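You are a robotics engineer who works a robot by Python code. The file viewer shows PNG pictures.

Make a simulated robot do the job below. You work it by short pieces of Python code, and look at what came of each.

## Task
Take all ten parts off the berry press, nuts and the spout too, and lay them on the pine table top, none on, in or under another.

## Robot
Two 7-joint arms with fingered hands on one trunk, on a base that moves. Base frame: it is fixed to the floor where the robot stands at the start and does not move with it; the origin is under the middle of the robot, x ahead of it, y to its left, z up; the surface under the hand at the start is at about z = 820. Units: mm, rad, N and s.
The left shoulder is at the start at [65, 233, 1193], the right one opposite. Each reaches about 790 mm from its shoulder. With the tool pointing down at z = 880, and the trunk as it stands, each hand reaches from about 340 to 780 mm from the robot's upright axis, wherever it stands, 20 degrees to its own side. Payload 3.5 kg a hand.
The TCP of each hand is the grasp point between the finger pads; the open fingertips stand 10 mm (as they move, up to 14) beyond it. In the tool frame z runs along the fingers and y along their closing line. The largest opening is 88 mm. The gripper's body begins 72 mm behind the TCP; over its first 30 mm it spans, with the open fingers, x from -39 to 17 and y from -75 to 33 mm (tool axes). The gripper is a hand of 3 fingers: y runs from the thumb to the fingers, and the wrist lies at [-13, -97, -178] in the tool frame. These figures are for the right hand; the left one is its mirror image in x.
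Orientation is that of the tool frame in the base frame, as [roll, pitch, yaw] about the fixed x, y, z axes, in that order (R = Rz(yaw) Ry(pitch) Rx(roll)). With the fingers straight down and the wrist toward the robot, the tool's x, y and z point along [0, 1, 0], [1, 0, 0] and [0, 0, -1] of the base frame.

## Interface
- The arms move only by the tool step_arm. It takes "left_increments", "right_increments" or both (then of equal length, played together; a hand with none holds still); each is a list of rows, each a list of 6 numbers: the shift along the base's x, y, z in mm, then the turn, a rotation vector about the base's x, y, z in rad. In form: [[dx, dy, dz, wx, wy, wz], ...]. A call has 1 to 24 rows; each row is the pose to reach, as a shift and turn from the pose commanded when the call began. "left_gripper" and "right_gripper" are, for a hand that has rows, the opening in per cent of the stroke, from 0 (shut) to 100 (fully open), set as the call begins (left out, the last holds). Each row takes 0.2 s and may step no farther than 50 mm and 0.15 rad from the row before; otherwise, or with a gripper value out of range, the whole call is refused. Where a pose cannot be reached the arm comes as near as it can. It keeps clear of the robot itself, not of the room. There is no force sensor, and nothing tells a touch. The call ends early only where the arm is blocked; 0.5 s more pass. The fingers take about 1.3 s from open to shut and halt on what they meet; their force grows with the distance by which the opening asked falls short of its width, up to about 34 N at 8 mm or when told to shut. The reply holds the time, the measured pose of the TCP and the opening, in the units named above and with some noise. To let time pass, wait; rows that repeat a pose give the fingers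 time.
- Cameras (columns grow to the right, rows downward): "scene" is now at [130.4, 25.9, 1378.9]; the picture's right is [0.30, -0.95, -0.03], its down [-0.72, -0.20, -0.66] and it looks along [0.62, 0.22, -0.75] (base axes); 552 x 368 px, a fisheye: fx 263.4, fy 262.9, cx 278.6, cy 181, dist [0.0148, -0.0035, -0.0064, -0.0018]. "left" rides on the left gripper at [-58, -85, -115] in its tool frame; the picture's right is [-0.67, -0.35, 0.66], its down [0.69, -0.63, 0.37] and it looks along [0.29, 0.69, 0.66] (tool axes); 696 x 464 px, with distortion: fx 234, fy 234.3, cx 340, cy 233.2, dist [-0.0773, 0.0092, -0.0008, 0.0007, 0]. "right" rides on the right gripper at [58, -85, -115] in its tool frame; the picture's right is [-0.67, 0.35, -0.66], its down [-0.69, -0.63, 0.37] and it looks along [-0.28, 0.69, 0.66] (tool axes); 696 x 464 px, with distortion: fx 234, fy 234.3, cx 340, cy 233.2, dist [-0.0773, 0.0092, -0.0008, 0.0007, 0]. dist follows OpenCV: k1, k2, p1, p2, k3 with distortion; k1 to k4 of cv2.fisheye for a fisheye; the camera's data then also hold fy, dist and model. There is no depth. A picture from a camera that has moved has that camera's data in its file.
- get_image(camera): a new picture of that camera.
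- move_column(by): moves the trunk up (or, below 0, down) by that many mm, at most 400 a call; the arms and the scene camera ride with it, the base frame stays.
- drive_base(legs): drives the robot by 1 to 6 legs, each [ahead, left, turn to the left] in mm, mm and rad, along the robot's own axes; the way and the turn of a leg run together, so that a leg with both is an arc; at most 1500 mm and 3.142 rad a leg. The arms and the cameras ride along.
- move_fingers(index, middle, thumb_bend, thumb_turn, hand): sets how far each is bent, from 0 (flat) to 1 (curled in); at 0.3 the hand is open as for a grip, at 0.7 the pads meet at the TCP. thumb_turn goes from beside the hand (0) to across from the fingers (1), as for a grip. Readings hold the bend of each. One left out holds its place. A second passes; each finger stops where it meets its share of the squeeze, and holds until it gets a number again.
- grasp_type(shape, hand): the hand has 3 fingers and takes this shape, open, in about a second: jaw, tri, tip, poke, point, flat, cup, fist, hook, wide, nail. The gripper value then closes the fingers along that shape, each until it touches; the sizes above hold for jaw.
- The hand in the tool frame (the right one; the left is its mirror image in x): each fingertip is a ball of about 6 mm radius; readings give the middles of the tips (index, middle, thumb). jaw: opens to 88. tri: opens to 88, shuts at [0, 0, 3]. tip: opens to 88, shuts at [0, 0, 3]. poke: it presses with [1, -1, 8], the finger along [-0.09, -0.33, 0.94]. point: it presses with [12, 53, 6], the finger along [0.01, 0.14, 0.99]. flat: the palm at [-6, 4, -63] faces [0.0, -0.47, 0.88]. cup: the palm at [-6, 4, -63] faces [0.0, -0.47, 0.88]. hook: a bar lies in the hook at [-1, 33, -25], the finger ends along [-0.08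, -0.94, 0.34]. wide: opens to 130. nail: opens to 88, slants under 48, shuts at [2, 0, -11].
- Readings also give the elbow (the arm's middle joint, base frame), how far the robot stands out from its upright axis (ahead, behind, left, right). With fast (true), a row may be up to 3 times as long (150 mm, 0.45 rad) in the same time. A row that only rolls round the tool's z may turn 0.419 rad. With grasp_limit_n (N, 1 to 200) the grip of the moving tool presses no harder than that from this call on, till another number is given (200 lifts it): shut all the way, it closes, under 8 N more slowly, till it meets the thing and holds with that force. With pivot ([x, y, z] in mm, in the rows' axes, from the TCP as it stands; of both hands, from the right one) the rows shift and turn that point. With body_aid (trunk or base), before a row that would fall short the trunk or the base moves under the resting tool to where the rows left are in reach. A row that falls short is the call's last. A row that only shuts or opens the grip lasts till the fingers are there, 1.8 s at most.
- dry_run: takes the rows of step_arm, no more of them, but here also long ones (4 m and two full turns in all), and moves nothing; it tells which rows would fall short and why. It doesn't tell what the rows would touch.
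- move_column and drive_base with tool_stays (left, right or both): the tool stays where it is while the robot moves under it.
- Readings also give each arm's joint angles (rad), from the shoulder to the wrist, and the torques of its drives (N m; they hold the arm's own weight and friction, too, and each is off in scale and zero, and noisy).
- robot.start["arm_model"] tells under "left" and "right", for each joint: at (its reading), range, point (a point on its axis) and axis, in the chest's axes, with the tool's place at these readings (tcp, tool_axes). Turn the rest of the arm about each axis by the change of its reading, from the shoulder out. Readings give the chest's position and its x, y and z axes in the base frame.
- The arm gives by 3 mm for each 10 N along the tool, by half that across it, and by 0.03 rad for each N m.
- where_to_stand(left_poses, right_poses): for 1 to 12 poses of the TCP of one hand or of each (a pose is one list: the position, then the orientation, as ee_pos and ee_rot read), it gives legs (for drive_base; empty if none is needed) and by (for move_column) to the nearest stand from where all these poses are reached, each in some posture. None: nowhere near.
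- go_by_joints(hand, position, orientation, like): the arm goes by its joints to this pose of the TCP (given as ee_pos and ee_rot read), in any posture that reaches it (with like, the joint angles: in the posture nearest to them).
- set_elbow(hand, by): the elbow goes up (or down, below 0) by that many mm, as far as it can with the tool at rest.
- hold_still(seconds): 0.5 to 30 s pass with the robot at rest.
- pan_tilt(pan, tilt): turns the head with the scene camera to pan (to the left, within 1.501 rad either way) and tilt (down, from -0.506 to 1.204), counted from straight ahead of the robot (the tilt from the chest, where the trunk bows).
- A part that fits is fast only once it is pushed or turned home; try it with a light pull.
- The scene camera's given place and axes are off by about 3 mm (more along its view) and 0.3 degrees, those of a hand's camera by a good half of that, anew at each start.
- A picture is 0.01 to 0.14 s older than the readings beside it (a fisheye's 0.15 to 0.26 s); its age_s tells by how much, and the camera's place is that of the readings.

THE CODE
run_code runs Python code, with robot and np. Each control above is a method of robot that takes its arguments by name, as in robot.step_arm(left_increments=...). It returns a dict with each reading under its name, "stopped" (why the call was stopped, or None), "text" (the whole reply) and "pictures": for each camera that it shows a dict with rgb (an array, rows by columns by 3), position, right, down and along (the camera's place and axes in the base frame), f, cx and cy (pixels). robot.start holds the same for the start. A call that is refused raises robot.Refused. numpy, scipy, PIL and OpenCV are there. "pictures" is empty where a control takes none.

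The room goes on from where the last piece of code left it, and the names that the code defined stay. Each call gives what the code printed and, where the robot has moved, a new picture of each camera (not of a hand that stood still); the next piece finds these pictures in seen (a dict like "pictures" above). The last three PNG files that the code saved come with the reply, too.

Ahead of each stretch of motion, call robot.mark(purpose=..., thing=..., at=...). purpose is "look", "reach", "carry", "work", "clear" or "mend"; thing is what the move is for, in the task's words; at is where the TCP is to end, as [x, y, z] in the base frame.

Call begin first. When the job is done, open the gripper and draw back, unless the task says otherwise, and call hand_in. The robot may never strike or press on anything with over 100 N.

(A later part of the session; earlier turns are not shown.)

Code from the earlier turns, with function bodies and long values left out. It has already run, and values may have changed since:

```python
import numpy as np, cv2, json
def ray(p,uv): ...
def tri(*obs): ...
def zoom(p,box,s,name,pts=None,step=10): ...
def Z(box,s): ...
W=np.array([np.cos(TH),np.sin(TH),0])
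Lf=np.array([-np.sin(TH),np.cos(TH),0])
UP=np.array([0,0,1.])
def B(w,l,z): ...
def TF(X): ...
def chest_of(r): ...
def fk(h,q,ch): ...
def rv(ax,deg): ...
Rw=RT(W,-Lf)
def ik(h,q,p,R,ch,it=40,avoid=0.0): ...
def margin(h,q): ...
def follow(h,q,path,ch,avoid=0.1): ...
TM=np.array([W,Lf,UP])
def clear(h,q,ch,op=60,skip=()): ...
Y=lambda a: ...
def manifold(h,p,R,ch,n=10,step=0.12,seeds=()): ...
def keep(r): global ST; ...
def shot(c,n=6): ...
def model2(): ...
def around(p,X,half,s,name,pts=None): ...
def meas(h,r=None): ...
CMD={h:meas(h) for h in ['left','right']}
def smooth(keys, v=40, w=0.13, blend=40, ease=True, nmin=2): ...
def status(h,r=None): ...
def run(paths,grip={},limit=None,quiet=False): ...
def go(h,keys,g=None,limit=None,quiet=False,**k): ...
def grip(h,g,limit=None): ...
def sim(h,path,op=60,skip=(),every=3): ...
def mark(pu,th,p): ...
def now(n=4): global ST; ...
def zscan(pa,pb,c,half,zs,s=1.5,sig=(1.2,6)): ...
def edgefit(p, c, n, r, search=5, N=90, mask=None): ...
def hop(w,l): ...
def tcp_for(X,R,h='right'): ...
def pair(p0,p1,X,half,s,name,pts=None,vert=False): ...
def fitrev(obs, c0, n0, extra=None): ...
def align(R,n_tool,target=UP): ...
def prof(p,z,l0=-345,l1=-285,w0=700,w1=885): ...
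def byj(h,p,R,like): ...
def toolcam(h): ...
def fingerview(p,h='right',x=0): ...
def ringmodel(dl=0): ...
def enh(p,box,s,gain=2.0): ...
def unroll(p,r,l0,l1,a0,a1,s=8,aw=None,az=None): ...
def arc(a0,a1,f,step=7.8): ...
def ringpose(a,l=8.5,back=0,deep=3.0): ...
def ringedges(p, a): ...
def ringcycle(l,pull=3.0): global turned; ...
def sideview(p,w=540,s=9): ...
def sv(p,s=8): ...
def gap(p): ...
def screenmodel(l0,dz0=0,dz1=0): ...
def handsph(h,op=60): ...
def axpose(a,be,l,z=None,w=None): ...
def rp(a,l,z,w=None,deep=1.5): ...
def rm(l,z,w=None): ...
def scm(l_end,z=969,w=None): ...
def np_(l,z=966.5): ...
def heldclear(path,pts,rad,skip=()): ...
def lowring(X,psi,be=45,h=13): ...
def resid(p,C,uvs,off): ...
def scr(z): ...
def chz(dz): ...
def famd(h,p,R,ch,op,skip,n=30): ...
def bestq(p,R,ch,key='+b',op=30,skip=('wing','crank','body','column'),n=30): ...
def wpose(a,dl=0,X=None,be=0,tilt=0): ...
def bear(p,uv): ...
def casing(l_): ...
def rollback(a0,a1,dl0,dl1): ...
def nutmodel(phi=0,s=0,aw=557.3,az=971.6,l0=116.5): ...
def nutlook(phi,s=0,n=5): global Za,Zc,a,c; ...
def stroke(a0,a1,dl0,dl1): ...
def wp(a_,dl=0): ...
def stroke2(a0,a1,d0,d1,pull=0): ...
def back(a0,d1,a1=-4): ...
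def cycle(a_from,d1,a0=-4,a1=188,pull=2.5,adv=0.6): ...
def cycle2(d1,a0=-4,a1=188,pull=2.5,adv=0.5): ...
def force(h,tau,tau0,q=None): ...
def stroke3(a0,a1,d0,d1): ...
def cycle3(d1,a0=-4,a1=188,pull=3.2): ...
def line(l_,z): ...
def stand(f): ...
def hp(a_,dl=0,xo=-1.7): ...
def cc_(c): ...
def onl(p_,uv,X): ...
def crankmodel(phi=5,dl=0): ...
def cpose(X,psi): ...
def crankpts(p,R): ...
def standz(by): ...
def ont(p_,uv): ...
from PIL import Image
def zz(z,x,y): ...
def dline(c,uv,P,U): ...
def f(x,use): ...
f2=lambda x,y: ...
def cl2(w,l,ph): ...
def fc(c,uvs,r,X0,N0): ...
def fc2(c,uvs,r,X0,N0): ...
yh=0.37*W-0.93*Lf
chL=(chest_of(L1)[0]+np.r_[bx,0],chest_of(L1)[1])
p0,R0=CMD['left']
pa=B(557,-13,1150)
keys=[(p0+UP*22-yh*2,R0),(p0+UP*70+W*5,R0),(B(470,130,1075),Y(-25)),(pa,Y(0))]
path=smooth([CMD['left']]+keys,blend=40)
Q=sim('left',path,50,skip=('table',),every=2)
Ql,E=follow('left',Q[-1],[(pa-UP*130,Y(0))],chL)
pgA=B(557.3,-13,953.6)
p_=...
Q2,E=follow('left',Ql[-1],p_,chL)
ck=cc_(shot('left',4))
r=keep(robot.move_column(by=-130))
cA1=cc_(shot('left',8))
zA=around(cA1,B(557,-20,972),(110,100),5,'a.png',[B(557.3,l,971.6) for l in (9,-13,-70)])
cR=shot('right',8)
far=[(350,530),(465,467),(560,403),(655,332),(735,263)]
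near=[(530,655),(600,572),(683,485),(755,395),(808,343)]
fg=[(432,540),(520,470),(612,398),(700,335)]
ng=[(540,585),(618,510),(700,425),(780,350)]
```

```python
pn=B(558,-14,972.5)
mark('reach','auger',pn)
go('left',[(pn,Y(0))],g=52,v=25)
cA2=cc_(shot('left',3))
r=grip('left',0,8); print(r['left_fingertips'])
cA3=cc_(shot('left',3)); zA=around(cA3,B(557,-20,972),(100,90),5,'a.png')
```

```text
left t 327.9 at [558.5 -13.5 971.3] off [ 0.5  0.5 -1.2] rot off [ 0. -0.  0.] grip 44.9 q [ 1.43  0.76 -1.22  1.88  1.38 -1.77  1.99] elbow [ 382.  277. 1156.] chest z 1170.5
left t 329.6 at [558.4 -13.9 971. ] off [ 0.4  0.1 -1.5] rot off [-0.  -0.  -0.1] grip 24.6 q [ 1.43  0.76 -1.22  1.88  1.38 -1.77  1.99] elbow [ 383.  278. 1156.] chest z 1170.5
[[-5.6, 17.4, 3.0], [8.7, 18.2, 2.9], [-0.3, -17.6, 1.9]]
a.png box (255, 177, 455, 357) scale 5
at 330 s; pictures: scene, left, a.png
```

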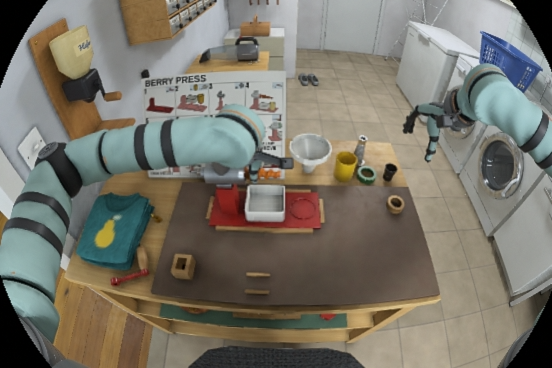

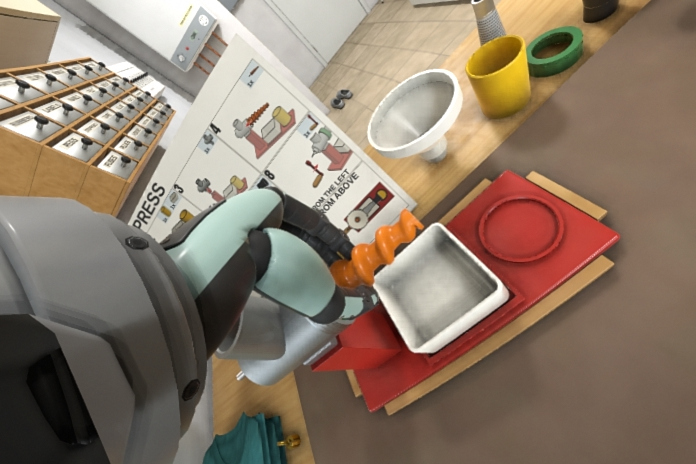

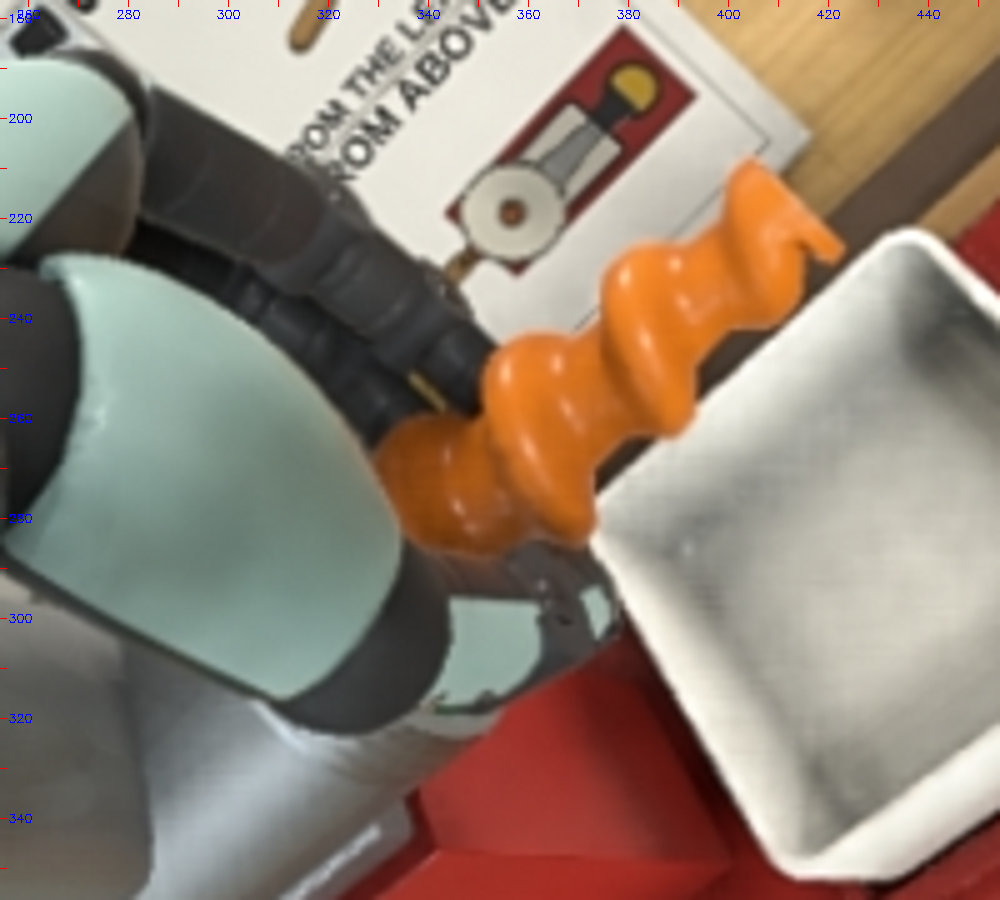

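```python
mark('work','auger',pn-Lf*44)
r=go('left',[(pn-Lf*44+UP*0.5,Y(0))],v=14); print(r['left_fingertips'])
cA4=cc_(shot('left',4)); zoom(cA4,(235,177,455,397),4.5,'a.png')
cs=shot('scene',8); zs=around(cs,B(557,20,972),(50,30),10,'s_zoom.png')
cR=shot('right',6); zoom(cR,(0,0,160,130),6,'b.png')
```

```text
left t 330.9 at [558.3 -57.7 971.7] off [ 0.3  0.3 -1.3] rot off [0.1 0.1 0. ] grip 24.2 q [ 1.48  0.63 -1.24  1.79  1.4  -1.81  2.04] elbow [ 394.  235. 1154.] chest z 1170.5
[[-5.6, 17.4, 3.0], [8.7, 18.2, 2.9], [-0.3, -17.6, 1.9]]
s_zoom.png box (188, 143, 288, 203) scale 10
at 331 s; pictures: scene, left, a.png, s_zoom.png, b.png
```

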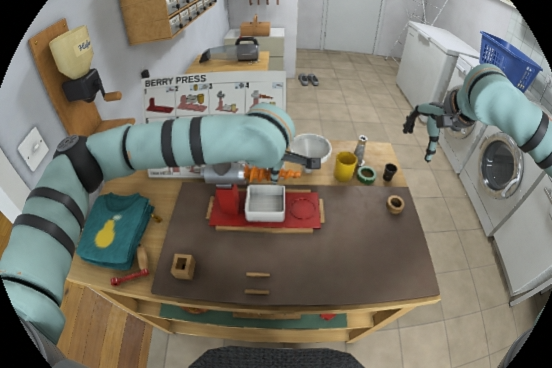

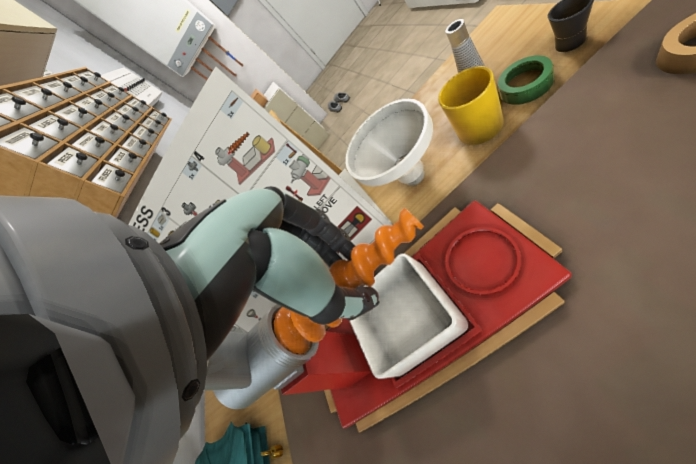

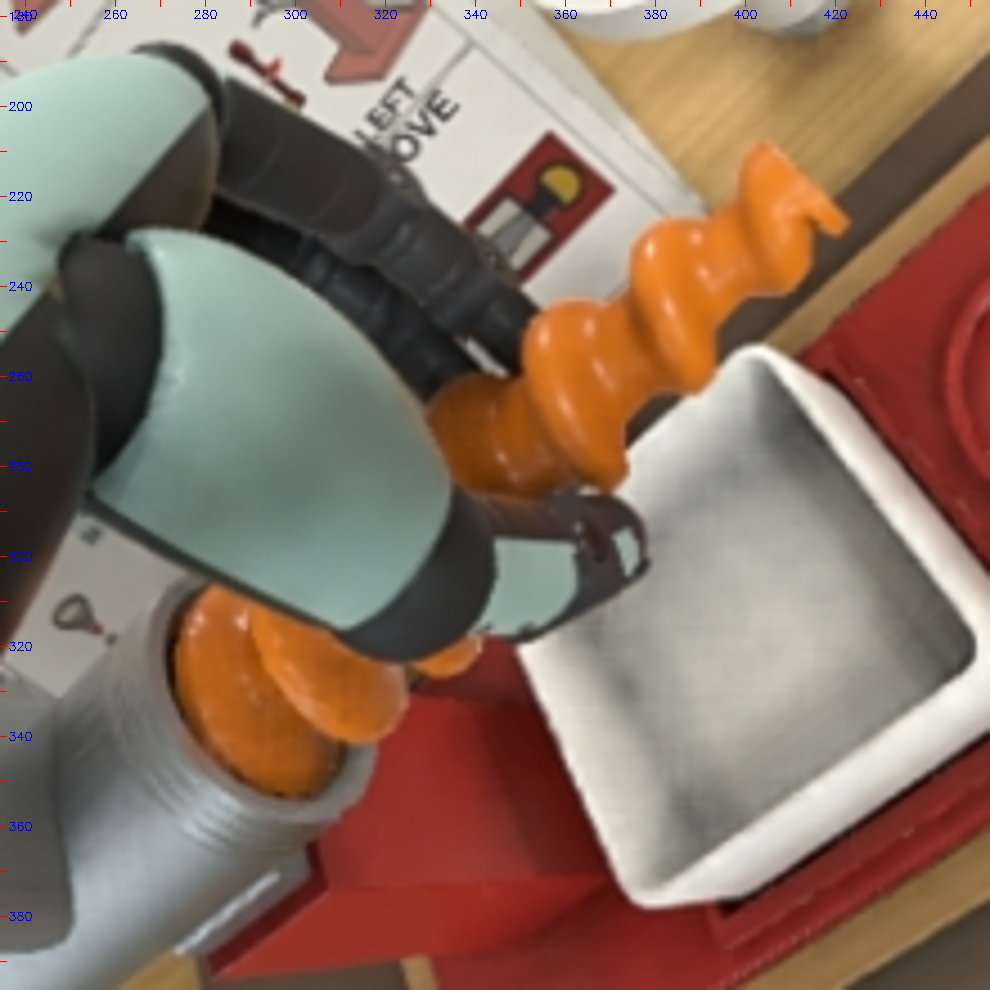

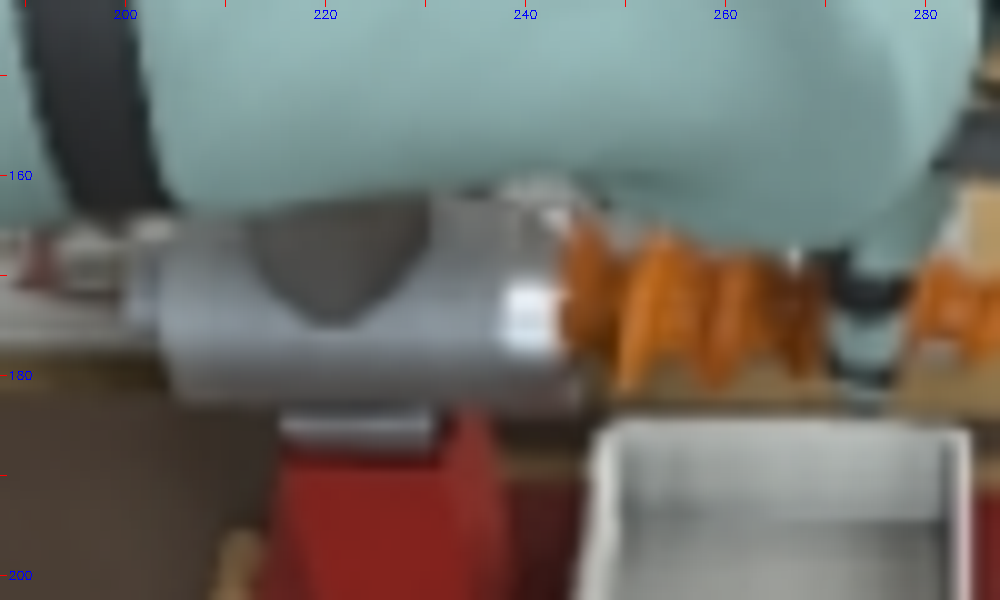

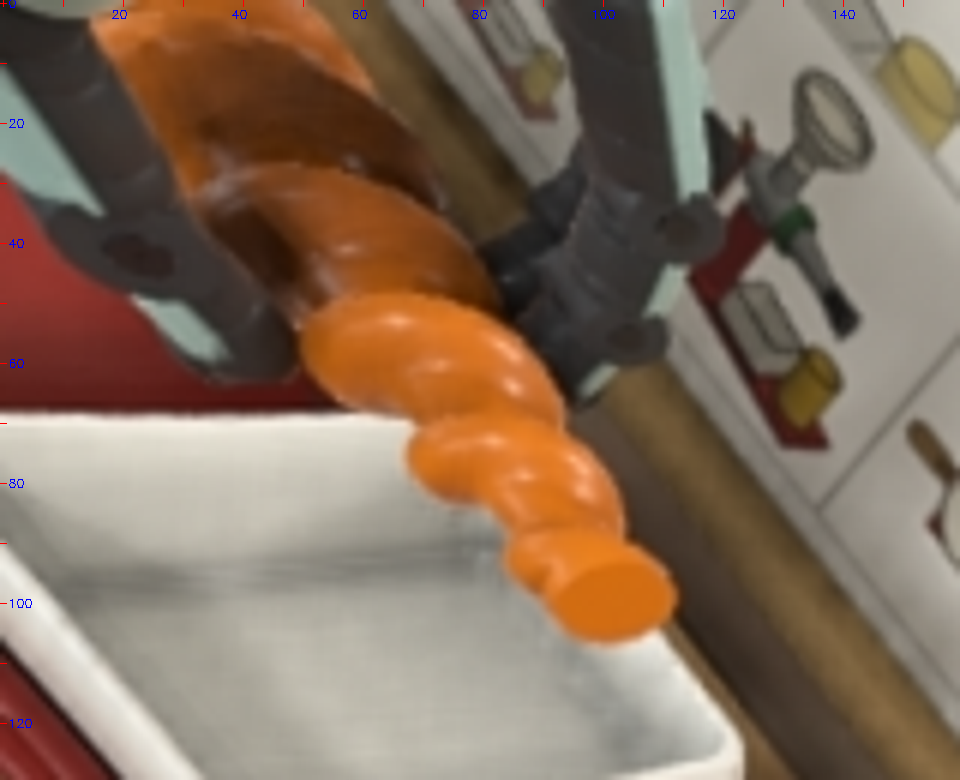

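```python
pm=B(558,-14,966)
mark('reach','auger',pm)
grip('left',58)
r=go('left',[(pm,Y(0))],v=22); print(r['left_fingertips'])
cA5=cc_(shot('left',4)); zA=around(cA5,B(557,-40,970),(120,100),4.5,'a.png',[B(557.8,l,971.6) for l in (9,-13,-60,-110)])
cR=shot('right',6); zoom(cR,(0,0,160,130),6,'b.png')
```

```text
left t 332.4 at [558.3 -57.4 971.9] off [ 0.3  0.6 -1.1] rot off [-0.1  0.   0. ] grip 49.2 q [ 1.48  0.63 -1.24  1.79  1.4  -1.81  2.04] elbow [ 394.  235. 1154.] chest z 1170.6
left t 333.4 at [559.5 -13.2 963.3] off [ 1.5  0.8 -2.7] rot off [-0.1  0.  -0.1] grip 49.3 q [ 1.42  0.76 -1.22  1.88  1.36 -1.76  1.98] elbow [ 381.  276. 1151.] chest z 1170.6
[[-4.7, 32.1, 2.9], [10.2, 30.6, 3.4], [0.3, -31.6, 3.0]]
a.png box (256, 146, 496, 346) scale 4.5
at 333 s; pictures: scene, left, a.png, b.png
```

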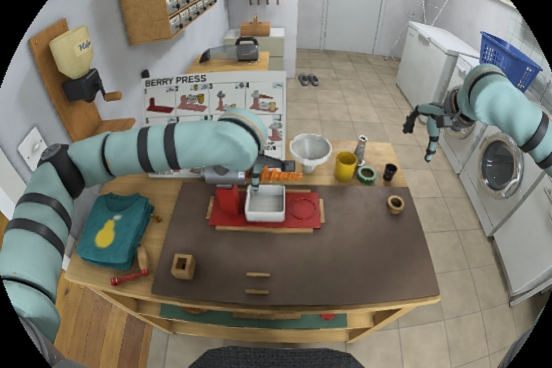

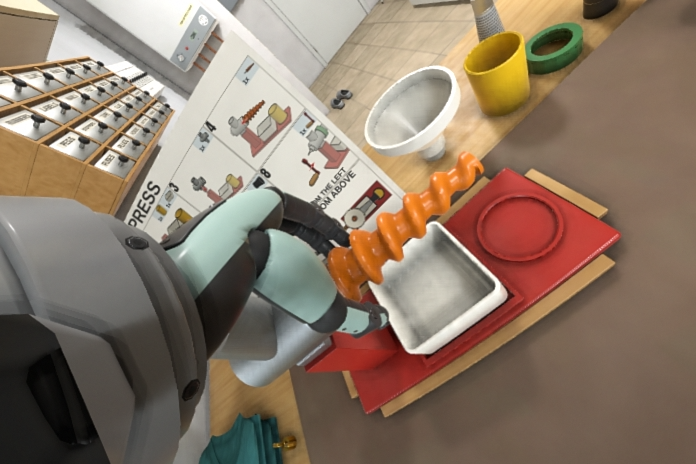

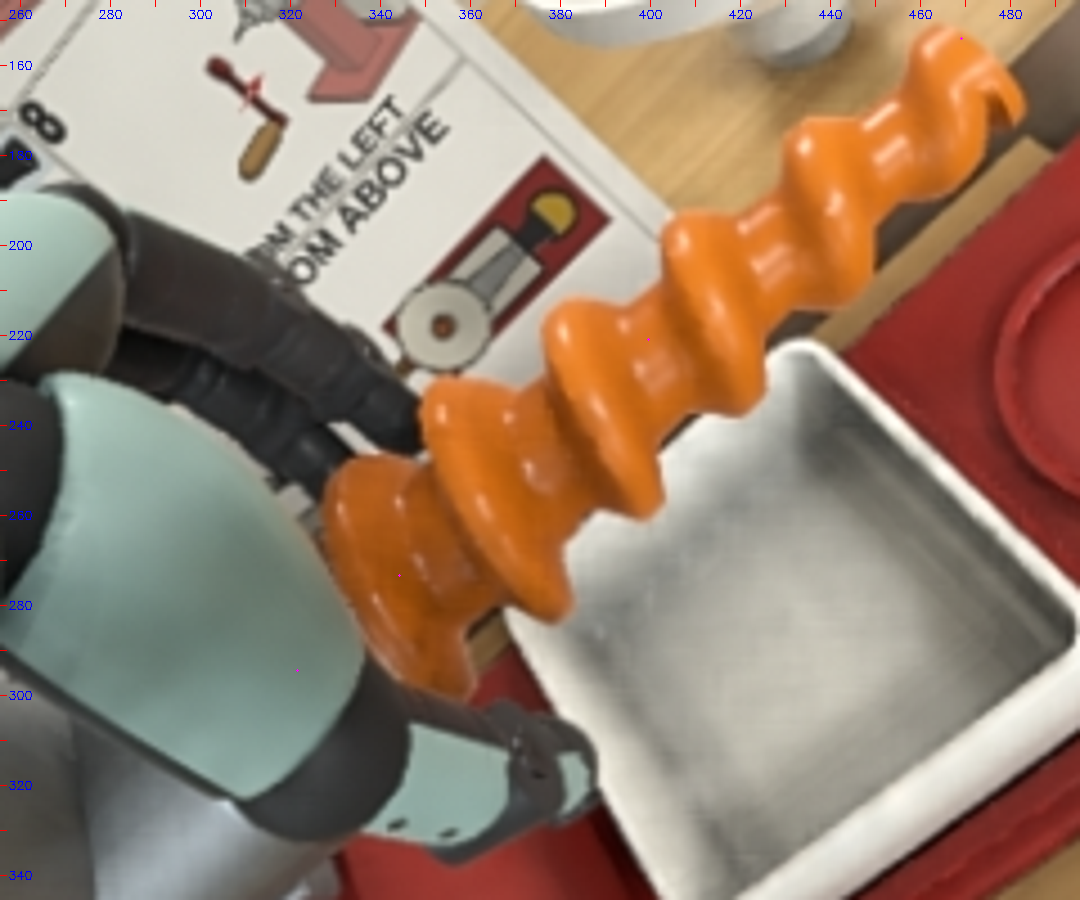

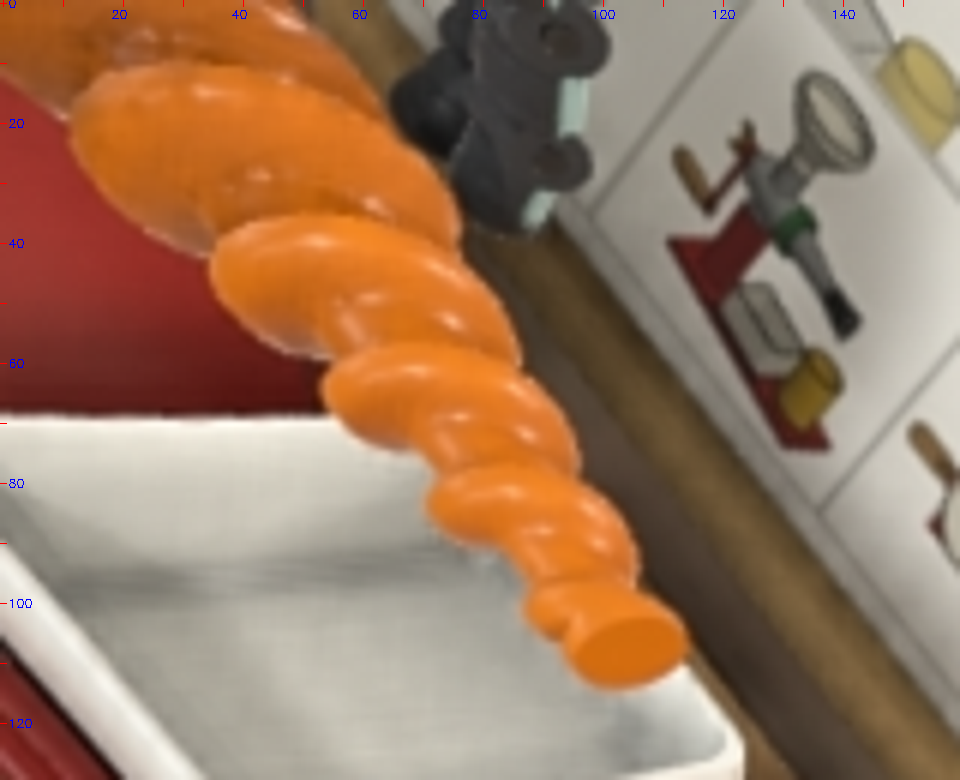

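```python
zR=Z((0,0),6)
X,e=tri((cA5,zz(zA,985,68)),(cR,zz(zR,626,652))); print('tip now',TF(X),e)
X0,e=tri((cA4,zz(Z((235,177),4.5),810,182)),(cR,zz(zR,612,602))); print('tip before release',TF(X0),e)
r=grip('left',0,9); print(r['left_fingertips'])
cA6=cc_(shot('left',4)); zA=around(cA6,B(557,-40,970),(120,100),4.5,'a.png',[B(557.8,l,971.6) for l in (9,-13,-60,-110)])
cR2=shot('right',6); zoom(cR2,(0,0,160,130),6,'b.png')
```

```text
tip now [ 560.8 -111.5  962.5] [2.7, 1.6]
tip before release [ 559.6 -110.   970.5] [3.6, 2.4]
left t 334.7 at [559.4 -13.6 962.9] off [ 1.4  0.4 -3.1] rot off [-0.1  0.1 -0.1] grip 29.1 q [ 1.42  0.76 -1.23  1.88  1.36 -1.76  1.99] elbow [ 381.  276. 1151.] chest z 1170.5
[[-5.3, 19.4, 2.8], [10.4, 20.0, 3.7], [0.0, -21.9, 2.7]]
a.png box (255, 146, 495, 346) scale 4.5
at 335 s; pictures: scene, left, a.png, b.png
```

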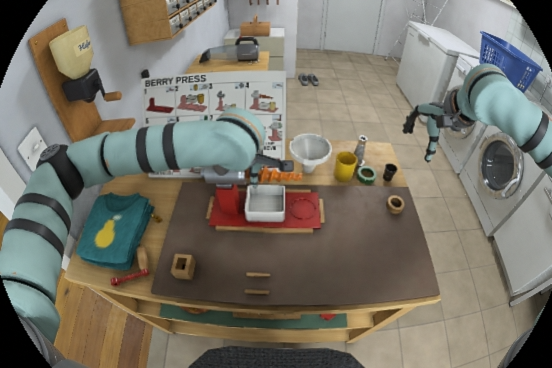

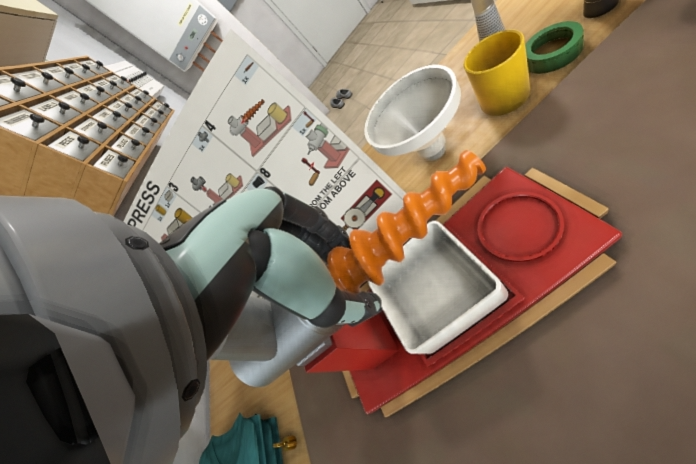

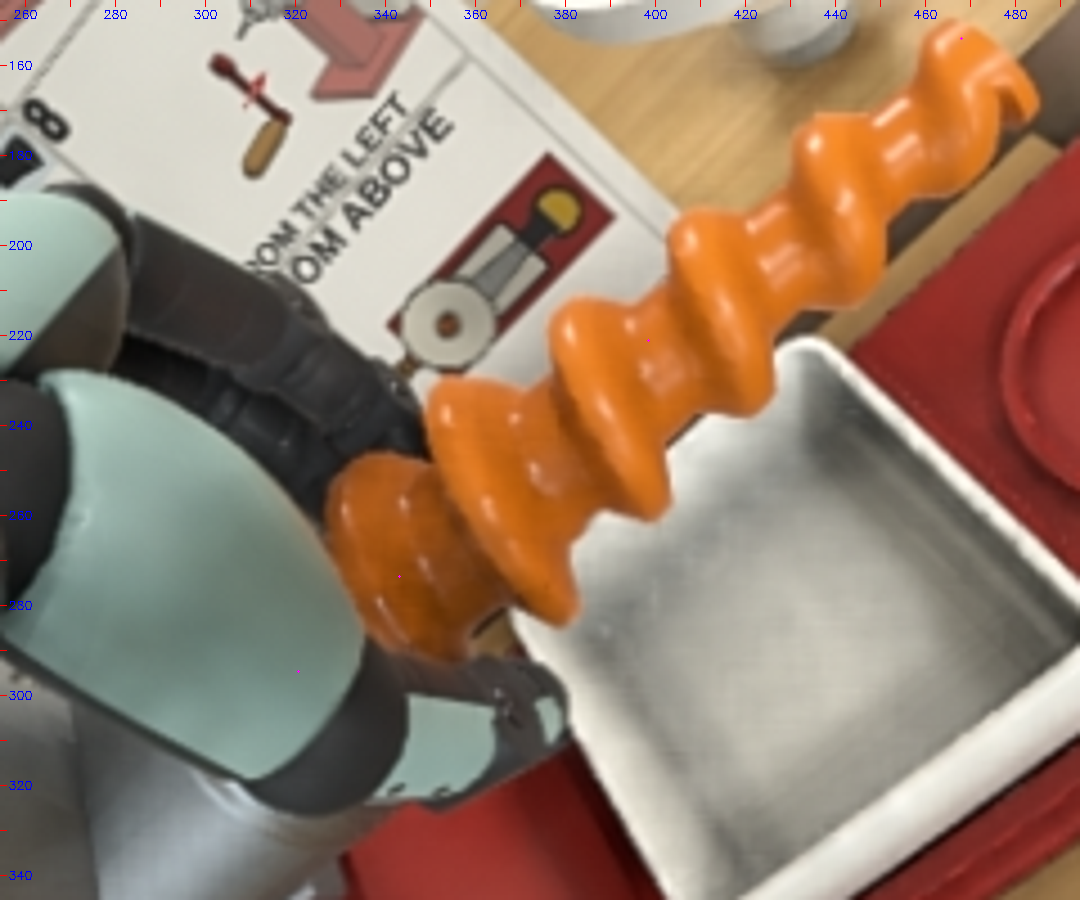

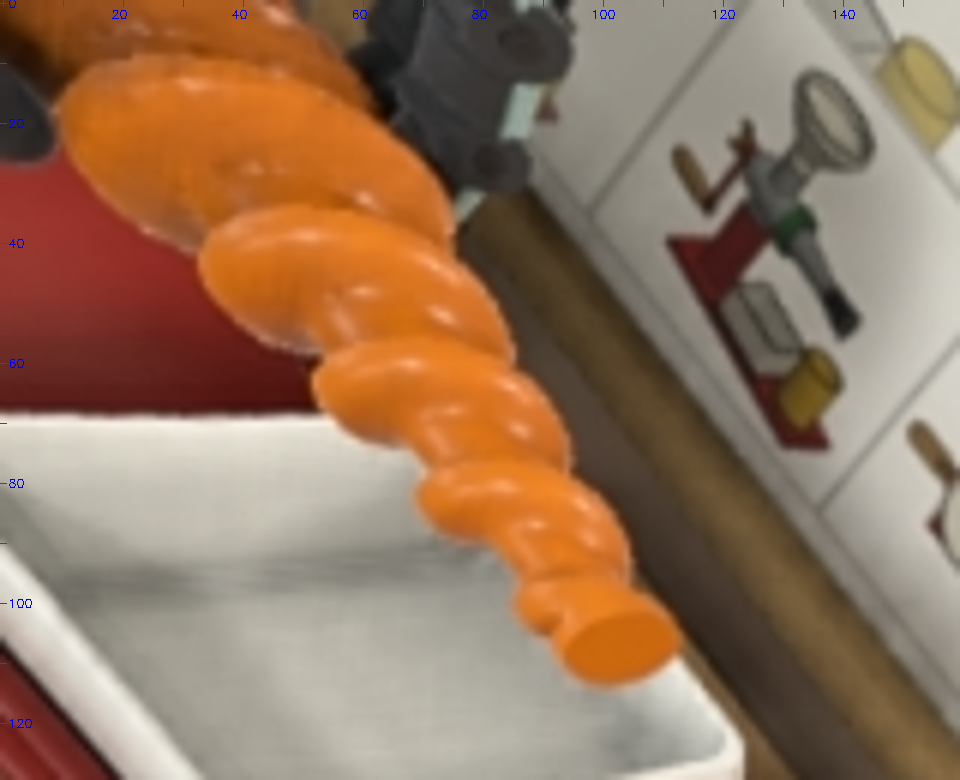

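```python
RA=rv(W,-3)@Y(0); pe=pm-Lf*97+UP*1.5-W*0.5
mark('work','auger',pe)
r=go('left',[(pm-Lf*8+UP*1.2,rv(W,-2.5)@Y(0)),(pe,RA)],v=17,blend=6); print(r['left_fingertips'])
cA7=cc_(shot('left',4)); zoom(cA7,(195,146,495,446),3.4,'a.png')
cs=shot('scene',8); zs=around(cs,B(557,-50,972),(70,30),8,'s_zoom.png')
```

```text
left t 336.7 at [ 558.4 -110.9  965. ] off [ 0.9  0.1 -2.5] rot off [-0.1  0.1  0. ] grip 28.8 q [ 1.5   0.48 -1.24  1.67  1.35 -1.78  2.07] elbow [ 401.  193. 1145.] chest z 1172.6
[[-4.8, 18.4, 2.8], [9.7, 19.0, 3.2], [0.0, -21.9, 2.7]]
s_zoom.png box (201, 144, 341, 204) scale 8
at 337 s; pictures: scene, left, a.png, s_zoom.png
```

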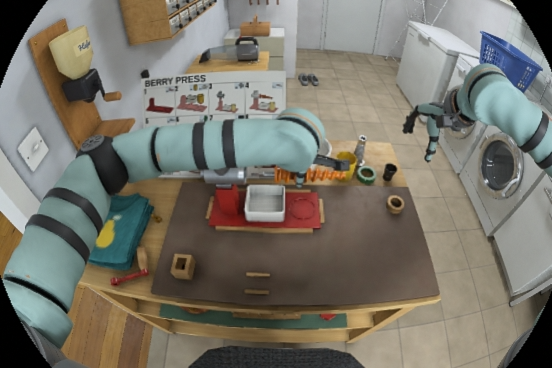

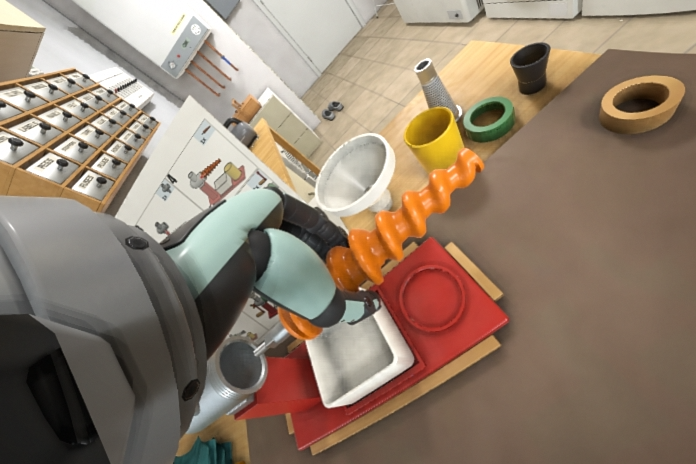

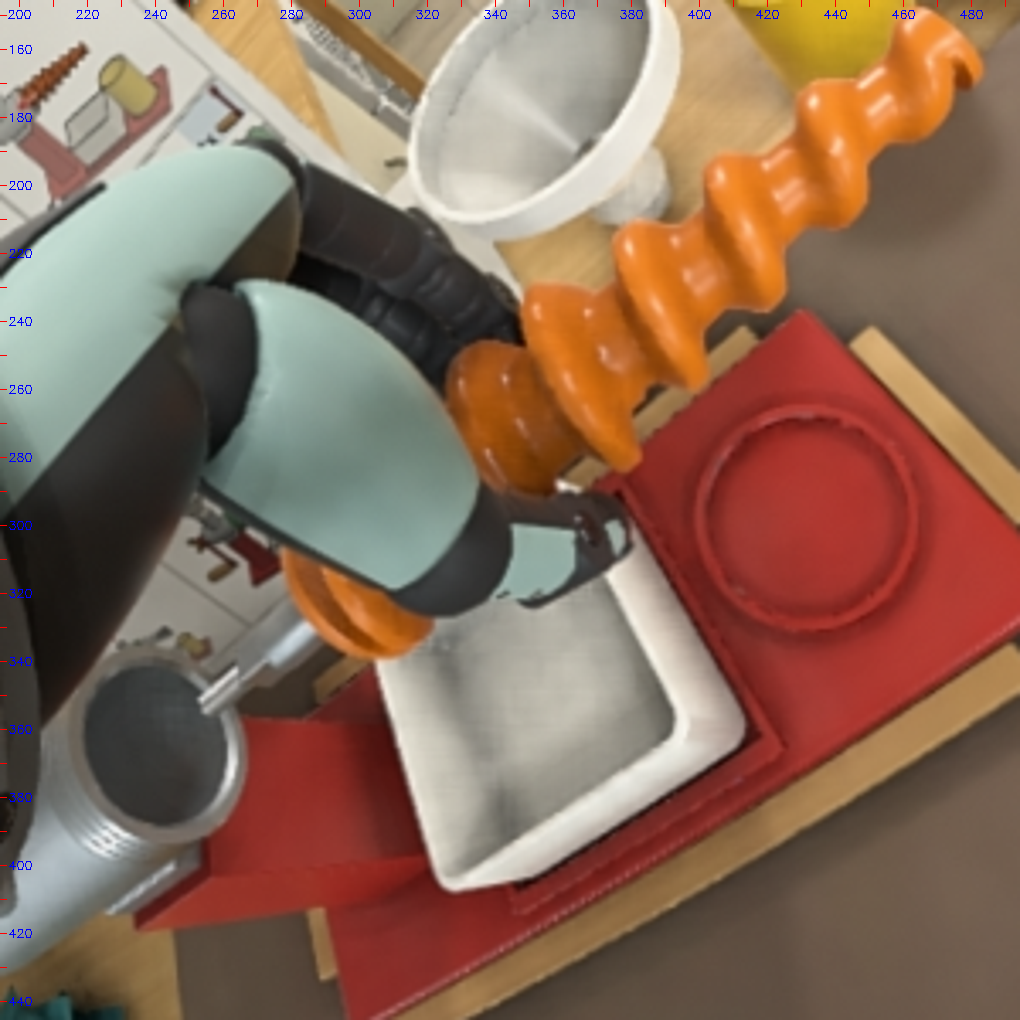

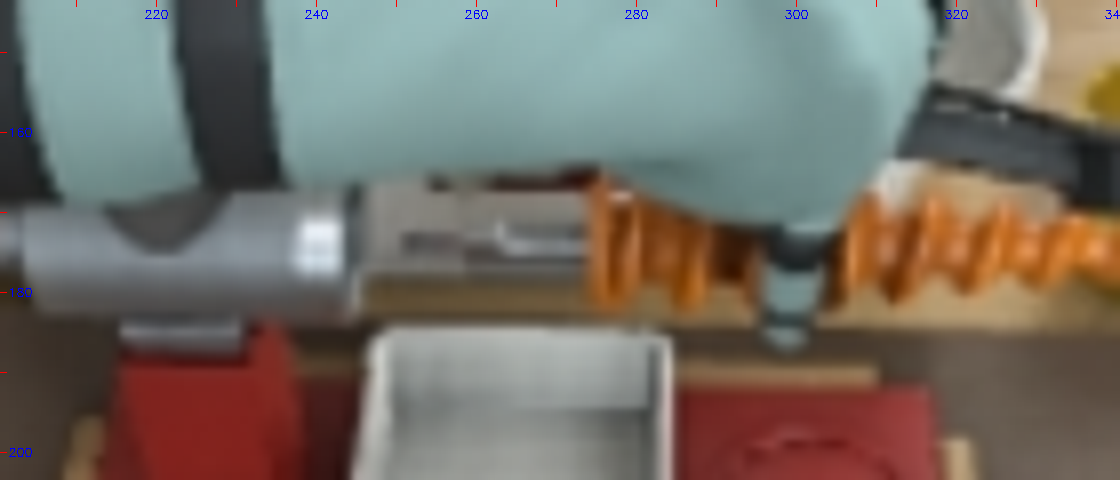

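```python
ch=chest_of(ST); p,R=meas('left')
tipX,e=tri((cA7,zz(Z((195,146),3.4),955,45)),(cs,zz(zs,1150,248))); endX,e2=tri((cA7,zz(Z((195,146),3.4),203,705)),(cs,zz(zs,403,243))); print(TF(tipX),e,TF(endX),e2, R.T@(endX-p))
qs=np.array([0.9,1.2,-0.92,1.25,1.65,-0.84,0.22])
best=[]
for yaw in (-24,-16,-8,0,8):
  for tl in (0,-6,-12,6):
    for w in (624,630,636,642):
      for l in (372,378,384,390):
        Rp=rv(UP,yaw)@rv(Lf,tl)@RA; pp=B(w,l,834)
        q,e=ik('left',qs,pp,Rp,ch); c1=clear('left',q,ch,50,('table','auger'))[0]
        q2,e2=ik('left',q,pp+UP*40-W*8-Lf*16,Rp,ch); c2=clear('left',q2,ch,50,('table','auger'))[0]
        a=TM@rv(UP,yaw)@Lf; tip=np.array([w,l,0])-97*a; end=np.array([w,l,0])+105*a; fl=np.array([w,l,0])+52*a
        best.append((min(c1[0],c2[0]),yaw,tl,w,l,c1,c2,tip[:2].round(),end[:2].round(),round(fl[0]-19-597),round(e,3)))
best.sort(key=lambda x:-x[0])
for b in best[:20]: print(b)
```

```text
[ 540.5 -199.8  993.6] [1.1, 0.2] [561.6  -5.6 966.7] [0.8, 0.3] [105.03969544   3.20356245  -7.38847548]
(4, -8, -12, 642, 372, (4, 'grinder', 15), (5, 'grinder', 15), array([629., 276.]), array([657., 476.]), 33, np.float64(0.0))
(4, 0, -12, 642, 372, (4, 'shirt', 12), (7, 'grinder', 15), array([642., 275.]), array([642., 477.]), 26, np.float64(0.0))
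(4, 0, -12, 642, 378, (4, 'shirt', 12), (5, 'grinder', 15), array([642., 281.]), array([642., 483.]), 26, np.float64(0.0))
(4, 8, -6, 636, 372, (4, 'grinder', 15), (6, 'grinder', 15), array([649., 276.]), array([621., 476.]), 13, np.float64(0.0))
(4, 8, -12, 642, 372, (4, 'shirt', 12), (8, 'grinder', 9), array([655., 276.]), array([627., 476.]), 19, np.float64(0.0))
(3, -24, -6, 630, 372, (3, 'grinder', 15), (4, 'grinder', 15), array([591., 283.]), array([673., 468.]), 35, np.float64(0.0))
(3, -24, -12, 636, 372, (3, 'shirt', 12), (4, 'switch', 29), array([597., 283.]), array([679., 468.]), 41, np.float64(0.0))
(3, 0, -6, 636, 372, (3, 'grinder', 15), (4, 'grinder', 15), array([636., 275.]), array([636., 477.]), 20, np.float64(0.0))
(3, 8, -6, 636, 378, (4, 'grinder', 15), (3, 'grinder', 15), array([649., 282.]), array([621., 482.]), 13, np.float64(0.0))
(3, 8, -12, 642, 378, (4, 'shirt', 12), (3, 'grinder', 9), array([655., 282.]), array([627., 482.]), 19, np.float64(0.0))
(2, -16, -12, 642, 372, (3, 'grinder', 15), (2, 'grinder', 15), array([615., 279.]), array([671., 473.]), 40, np.float64(0.0))
(2, -8, -6, 636, 372, (2, 'grinder', 15), (3, 'grinder', 15), array([623., 276.]), array([651., 476.]), 27, np.float64(0.0))
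(2, -8, -12, 642, 378, (4, 'grinder', 15), (2, 'grinder', 15), array([629., 282.]), array([657., 482.]), 33, np.float64(0.0))
(2, 0, -12, 642, 384, (4, 'shirt', 12), (2, 'grinder', 9), array([642., 287.]), array([642., 489.]), 26, np.float64(0.0))
(2, 8, 0, 630, 372, (2, 'shirt', 11), (3, 'grinder', 15), array([643., 276.]), array([615., 476.]), 7, np.float64(0.0))
(2, 8, -6, 636, 384, (4, 'grinder', 15), (2, 'grinder', 9), array([649., 288.]), array([621., 488.]), 13, np.float64(0.0))
(1, -24, -6, 630, 378, (3, 'grinder', 15), (1, 'grinder', 15), array([591., 289.]), array([673., 474.]), 35, np.float64(0.0))
(1, -24, 6, 624, 372, (1, 'shirt', 11), (3, 'grinder', 15), array([585., 283.]), array([667., 468.]), 29, np.float64(0.0))
(1, -24, 6, 630, 372, (1, 'grinder', 15), (1, 'grinder', 15), array([591., 283.]), array([673., 468.]), 35, np.float64(0.0))
(1, -16, -6, 630, 372, (1, 'shirt', 12), (6, 'grinder', 15), array([603., 279.]), array([659., 473.]), 28, np.float64(0.0))
at 337 s; pictures: none, as the robot has not moved
```

```python
print((TM@Rw).round(2)); Rb0=rv(W,45)@Rw; print((TM@Rb0).round(2))
pb=B(557.5,72,971)
M=manifold('left',pb,Rb0,ch,n=10,seeds=[qs]); print(len(M))
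ez=np.array([TF(fk('left',q,ch)[2][3]) for q in M])
for i in np.argsort(ez[:,2])[::max(1,len(M)//14)]: print(M[i].round(2),ez[i].round(),'m%.2f'%margin('left',M[i]).min(),clear('left',M[i],ch,66,('auger','body'))[:2])
```

```text
[[ 0.  1.  0.]
 [ 0.  0. -1.]
 [-1.  0.  0.]]
[[ 0.    1.    0.  ]
 [ 0.71 -0.   -0.71]
 [-0.71  0.   -0.71]]
110
[ 0.54  0.08  0.26  1.94  1.31 -1.94  1.09] [239. 182. 907.] m0.49 [(18, 'column', 5), (18, 'wing', 22)]
[ 0.5   0.33  0.07  1.94 -2.82  1.69 -3.  ] [234. 252. 917.] m0.00 [(18, 'column', 5), (18, 'wing', 22)]
[ 0.5   0.5  -0.05  1.94 -2.67  1.51 -2.82] [233. 294. 936.] m0.18 [(18, 'column', 5), (18, 'wing', 22)]
[ 0.52  0.66 -0.18  1.94  1.37 -1.34  1.25] [235. 332. 962.] m0.57 [(18, 'column', 5), (18, 'wing', 22)]
[ 0.57  0.86 -0.36  1.95  1.36 -1.11  1.3 ] [ 240.  371. 1004.] m0.57 [(18, 'column', 5), (18, 'wing', 22)]
[ 0.67  1.03 -0.56  1.95  1.34 -0.9   1.37] [ 248.  397. 1050.] m0.56 [(18, 'column', 5), (18, 'wing', 22)]
[ 0.84  1.19 -0.83  1.96 -2.21  0.68 -2.04] [ 259.  411. 1103.] m0.55 [(18, 'column', 5), (18, 'wing', 22)]
[ 1.04  1.28 -1.1   1.97  1.19 -0.51  1.56] [ 270.  413. 1146.] m0.54 [(18, 'column', 5), (18, 'wing', 22)]
[ 1.23  1.32 -1.35  1.97 -2.27  0.39 -1.63] [ 278.  409. 1178.] m0.54 [(18, 'column', 5), (18, 'wing', 22)]
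[ 1.38  1.33 -1.55  1.97 -2.39  0.3  -1.41] [ 285.  404. 1202.] m0.47 [(18, 'column', 5), (18, 'wing', 22)]
[ 1.5   1.32 -1.7   1.97 -2.56  0.25 -1.17] [ 291.  397. 1219.] m0.30 [(18, 'column', 5), (18, 'wing', 22)]
[ 1.59  1.31 -1.82  1.97 -2.77  0.21 -0.91] [ 295.  391. 1233.] m0.10 [(18, 'column', 5), (18, 'wing', 22)]
[ 1.7   1.29 -1.96  1.97  0.11 -0.19  2.74] [ 301.  383. 1249.] m0.27 [(18, 'column', 5), (18, 'wing', 22)]
[ 1.84  1.24 -2.16  1.97 -0.41 -0.22 -2.94] [ 309.  367. 1272.] m0.06 [(18, 'column', 5), (18, 'wing', 22)]
[ 1.93  1.19 -2.29  1.96  2.33  0.27  0.4 ] [ 316.  353. 1288.] m0.27 [(18, 'column', 5), (18, 'wing', 22)]
[ 2.03  1.13 -2.43  1.96 -0.83 -0.36 -2.33] [ 323.  335. 1305.] m0.13 [(18, 'column', 5), (18, 'wing', 22)]
at 337 s; pictures: none, as the robot has not moved
```

```python
for q_ in ([0.67,1.03,-0.56,1.95,1.34,-0.9,1.37],[1.04,1.28,-1.1,1.97,1.19,-0.51,1.56],[0.52,0.66,-0.18,1.94,1.37,-1.34,1.25]):
  for yaw in (-60,-85,-100):
    Rb1=rv(UP,yaw)@rv(W,135)@Rw; pf=B(590,249,883)
    path=smooth([(pb,Rb0),(pb+UP*45,Rb0),(B(575,200,990),rv(UP,yaw*.75)@rv(W,115)@Rw),(pf+UP*50,Rb1),(pf,Rb1)])
    Q,E=follow('left',ik('left',q_,pb,Rb0,ch)[0],path,ch)
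    print(yaw,Q[-1].round(2),'m%.2f'%min(margin('left',x).min() for x in Q),'dq%.2f'%np.abs(np.diff(Q,axis=0)).max(),'e%.3f'%E.max(),TF(fk('left',Q[-1],ch)[2][3]).round(),min(clear('left',x,ch,55,('auger','body','wing','column'))[0] for x in Q),'min|q6| %.2f'%np.abs(Q[:,5]).min())
```

```text
-60 [ 0.53  1.2  -0.67  1.87  0.76 -0.67 -0.12] m0.52 dq0.16 e0.000 [ 204.  429. 1069.] (23, 'shirt', 10) min|q6| 0.67
-85 [ 0.42  1.08 -0.38  1.66  1.78 -0.77 -1.41] m0.54 dq0.30 e0.000 [ 191.  418. 1036.] (23, 'shirt', 10) min|q6| 0.77
-100 [ 0.45  0.94 -0.22  1.48  2.08 -1.19 -1.7 ] m0.54 dq0.25 e0.000 [ 206.  396. 1010.] (25, 'shirt', 10) min|q6| 0.93
-60 [ 0.89  1.37 -1.2   1.89  0.42 -0.52  0.38] m0.50 dq0.24 e0.000 [ 234.  433. 1140.] (23, 'shirt', 10) min|q6| 0.52
-85 [ 0.71  1.34 -0.93  1.68  2.1  -0.38 -1.67] m0.52 dq0.40 e0.000 [ 217.  438. 1119.] (23, 'shirt', 10) min|q6| 0.38
-100 [ 0.61  1.21 -0.67  1.49  2.39 -0.85 -1.96] m0.45 dq0.30 e0.000 [ 219.  426. 1081.] (25, 'shirt', 10) min|q6| 0.53
-60 [ 0.33  0.87 -0.24  1.86  0.95 -0.95 -0.52] m0.53 dq0.21 e0.000 [178. 386. 981.] (23, 'shirt', 10) min|q6| 0.95
-85 [ 0.34  0.7   0.04  1.66  1.62 -1.26 -1.34] m0.55 dq0.27 e0.000 [186. 354. 953.] (23, 'shirt', 10) min|q6| 1.26
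-100 [ 0.43  0.65  0.12  1.48  1.89 -1.58 -1.56] m0.55 dq0.23 e0.000 [212. 341. 955.] (25, 'shirt', 10) min|q6| 1.38
at 337 s; pictures: none, as the robot has not moved
```

```python
RAp=rv(UP,6)@rv(Lf,-6)@RA; pAp=B(639,366,833.5)
keys=[(B(470,-112,960),RA),(B(458,-40,955),RA),(B(460,130,950),RA),(B(560,300,935),rv(UP,3)@rv(Lf,-3)@RA),(pAp+UP*62-W*12-Lf*16,RAp),(pAp+UP*26-W*2-Lf*5,RAp)]
path=smooth([CMD['left']]+keys,v=36,blend=36); print(len(path))
Q=sim('left',path+smooth([path[-1],(pAp,RAp)],v=9),36,skip=('auger',),every=2)
a_t=RA.T@Lf; ap=np.array([[0,0,-6]+a_t*s for s in (-97,-60,-30,0,25,52,80,105)]); ar=np.array([8,12,17,18.5,18.5,18.5,6,4])
print(heldclear(path,ap,ar,('auger',)))
```

```text
20
[ 540. -111.  966.] [ 1.49  0.5  -1.26  1.74  1.37 -1.82  2.14] m0.78  [ 403.  195. 1146.] [(72, 'tray', 5), (97, 'hopper', 0)]
[ 472. -104.  960.] [ 1.5   0.53 -1.32  1.99  1.44 -1.98  2.43] m0.52  [ 402.  204. 1150.] [(68, 'tray', 5), (101, 'base', 5)]
[459. -36. 955.] [ 1.42  0.75 -1.32  2.21  1.4  -1.95  2.41] m0.31  [ 384.  272. 1150.] [(50, 'body', 8), (67, 'tray', 5)]
[459.  34. 953.] [ 1.31  1.   -1.26  2.33  1.32 -1.82  2.24] m0.18  [ 345.  342. 1152.] [(28, 'body', 9), (42, 'column', 6)]
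[460. 104. 951.] [ 1.19  1.25 -1.2   2.4   1.23 -1.59  2.02] m0.12  [ 289.  401. 1166.] [(29, 'body', 3), (43, 'wing', 7)]
[483. 169. 946.] [ 1.09  1.44 -1.15  2.32  1.16 -1.31  1.76] m0.20  [ 242.  432. 1184.] [(36, 'wing', 2), (59, 'body', 2)]
[518. 229. 941.] [ 1.04  1.53 -1.14  2.15  1.15 -1.07  1.52] m0.37  [ 219.  442. 1194.] [(87, 'wing', 2), (89, 'wall', 26)]
[554. 289. 935.] [ 1.01  1.55 -1.15  1.93  1.2  -0.87  1.26] m0.58  [ 212.  445. 1196.] [(71, 'wall', 27), (72, 'shirt', 10)]
[603. 332. 910.] [ 1.    1.44 -1.17  1.65  1.21 -0.73  1.08] m0.86  [ 234.  436. 1172.] [(33, 'grinder', 9), (46, 'shirt', 10)]
[634. 358. 869.] [ 0.98  1.31 -1.19  1.4   1.21 -0.61  0.93] m1.11  [ 256.  421. 1142.] [(0, 'grinder', 15), (12, 'shirt', 10)]
[637. 362. 856.] [ 0.97  1.28 -1.2   1.35  1.21 -0.57  0.9 ] m1.16  [ 260.  418. 1134.] [(-5, 'grinder', 15), (9, 'shirt', 10)]
[638. 365. 841.] [ 0.96  1.25 -1.2   1.31  1.2  -0.54  0.87] m1.20  [ 263.  414. 1125.] [(-1, 'grinder', 15), (6, 'shirt', 11)]
[639. 366. 834.] [ 0.95  1.24 -1.21  1.29  1.2  -0.52  0.86] m1.23  [ 265.  412. 1121.] [(3, 'table', 10), (4, 'grinder', 15)]
least (-5, 'grinder', 15)
[(21, 'body', 0), (39, 'body', 1), (66, 'body', 2), (67, 'body', 3), (63, 'body', 4), (64, 'body', 5), (63, 'column', 6), (62, 'column', 7), (63, 'body', 8), (59, 'body', 9), (48, 'body', 10), (34, 'body', 11), (32, 'wing', 12), (35, 'wing', 13), (59, 'wing', 14), (59, 'shirt', 15), (46, 'grinder', 16), (35, 'shirt', 17), (25, 'shirt', 18), (22, 'shirt', 19)]
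at 337 s; pictures: none, as the robot has not moved
```

```python
best=[]
qe=Q[-1]
for yaw in (0,6):
 for tl in (-6,-9):
  Rr=rv(UP,yaw)@rv(Lf,tl)@RA
  for w in (637,640,643):
    for l in (356,360,364):
      for dw,dl in ((-4,-8),(-8,-6),(-8,-14),(-12,-10),(0,-14)):
        pp=B(w,l,834); way=[pp+(UP*26+W*dw+Lf*dl)*s for s in (0,0.33,0.66,1,1.5,2.2)]
        cs_=[]; q=qe
        for x in way:
            q,e=ik('left',q,x,Rr,ch,6); cs_.append(clear('left',q,ch,48,('auger','table'))[0])
        best.append((min(cs_)[0],yaw,tl,w,l,dw,dl,[c[:2] for c in cs_]))
best.sort(key=lambda x:-x[0])
for b in best[:12]: print(b)
```

```text
(2, 0, -6, 643, 356, 0, -14, [(2, 'shirt'), (2, 'shirt'), (3, 'grinder'), (7, 'grinder'), (14, 'grinder'), (25, 'grinder')])
(2, 0, -9, 643, 360, 0, -14, [(4, 'shirt'), (2, 'grinder'), (2, 'grinder'), (5, 'grinder'), (11, 'grinder'), (23, 'grinder')])
(1, 0, -6, 643, 356, -4, -8, [(2, 'shirt'), (1, 'shirt'), (1, 'grinder'), (3, 'grinder'), (7, 'grinder'), (16, 'grinder')])
(1, 0, -6, 643, 360, -8, -14, [(3, 'grinder'), (1, 'grinder'), (2, 'grinder'), (1, 'shirt'), (11, 'shirt'), (28, 'grinder')])
(1, 0, -9, 640, 364, -8, -6, [(5, 'grinder'), (2, 'grinder'), (2, 'grinder'), (1, 'shirt'), (9, 'grinder'), (16, 'grinder')])
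(1, 0, -9, 640, 364, 0, -14, [(5, 'grinder'), (2, 'grinder'), (1, 'grinder'), (3, 'grinder'), (9, 'grinder'), (20, 'grinder')])
(1, 0, -9, 643, 360, -4, -8, [(4, 'shirt'), (2, 'grinder'), (1, 'grinder'), (2, 'grinder'), (7, 'grinder'), (16, 'grinder')])
(1, 0, -9, 643, 360, -8, -6, [(4, 'shirt'), (1, 'shirt'), (1, 'grinder'), (1, 'shirt'), (9, 'grinder'), (18, 'grinder')])
(1, 6, -6, 643, 356, 0, -14, [(1, 'shirt'), (2, 'shirt'), (4, 'grinder'), (8, 'grinder'), (14, 'grinder'), (26, 'grinder')])
(1, 6, -6, 643, 360, 0, -14, [(2, 'shirt'), (1, 'grinder'), (1, 'grinder'), (4, 'grinder'), (11, 'grinder'), (22, 'grinder')])
(1, 6, -9, 643, 364, -8, -6, [(4, 'shirt'), (1, 'grinder'), (1, 'grinder'), (1, 'shirt'), (8, 'grinder'), (12, 'grinder')])
(0, 0, -6, 637, 364, -8, -6, [(4, 'grinder'), (1, 'grinder'), (0, 'grinder'), (1, 'shirt'), (7, 'grinder'), (16, 'grinder')])
at 337 s; pictures: none, as the robot has not moved
```

```python
RAp=rv(UP,3)@rv(Lf,-8)@RA; pAp=B(642,359,834); dA=UP*26-W*2-Lf*12
keys=[(B(472,-112,962),RA),(B(460,-40,960),RA),(B(464,130,958),RA),(B(570,280,945),rv(UP,2)@rv(Lf,-5)@RA),(pAp+dA*2.6-W*6,RAp),(pAp+dA*1.6,RAp)]
path=smooth([CMD['left']]+keys,v=34,blend=36); print(len(path))
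Q,E=follow('left',np.array(ST['left_joint angles']),path,ch); print([clear('left',q,ch,36,('auger',))[0][0] for q in Q]); print([h[0] for h in heldclear(path,ap,ar,('auger',))])
mark('carry','auger',pAp)
r=run({'left':path}); print(r['left_fingertips'])
cA8=cc_(shot('left',6)); Image.fromarray(cA8['rgb']).resize((1392,928),Image.LANCZOS).save('l_full.png')
```

```text
20
[73, 71, 70, 69, 53, 33, 28, 24, 27, 31, 29, 42, 68, 84, 78, 67, 56, 37, 18, 12]
[21, 37, 63, 66, 61, 61, 60, 59, 59, 57, 46, 31, 17, 13, 33, 63, 45, 34, 35, 32]
left t 341.7 at [639.1 339.  874.4] off [ 0.3 -0.8 -1.2] rot off [-0.2  0.1 -0.2] grip 27.6 q [ 0.98  1.31 -1.17  1.45  1.15 -0.59  0.94] elbow [ 255.  422. 1142.] chest z 1171.7
[[-4.8, 18.0, 2.4], [9.7, 19.0, 3.2], [0.0, -21.9, 2.7]]
at 342 s; pictures: scene, left, l_full.png
```

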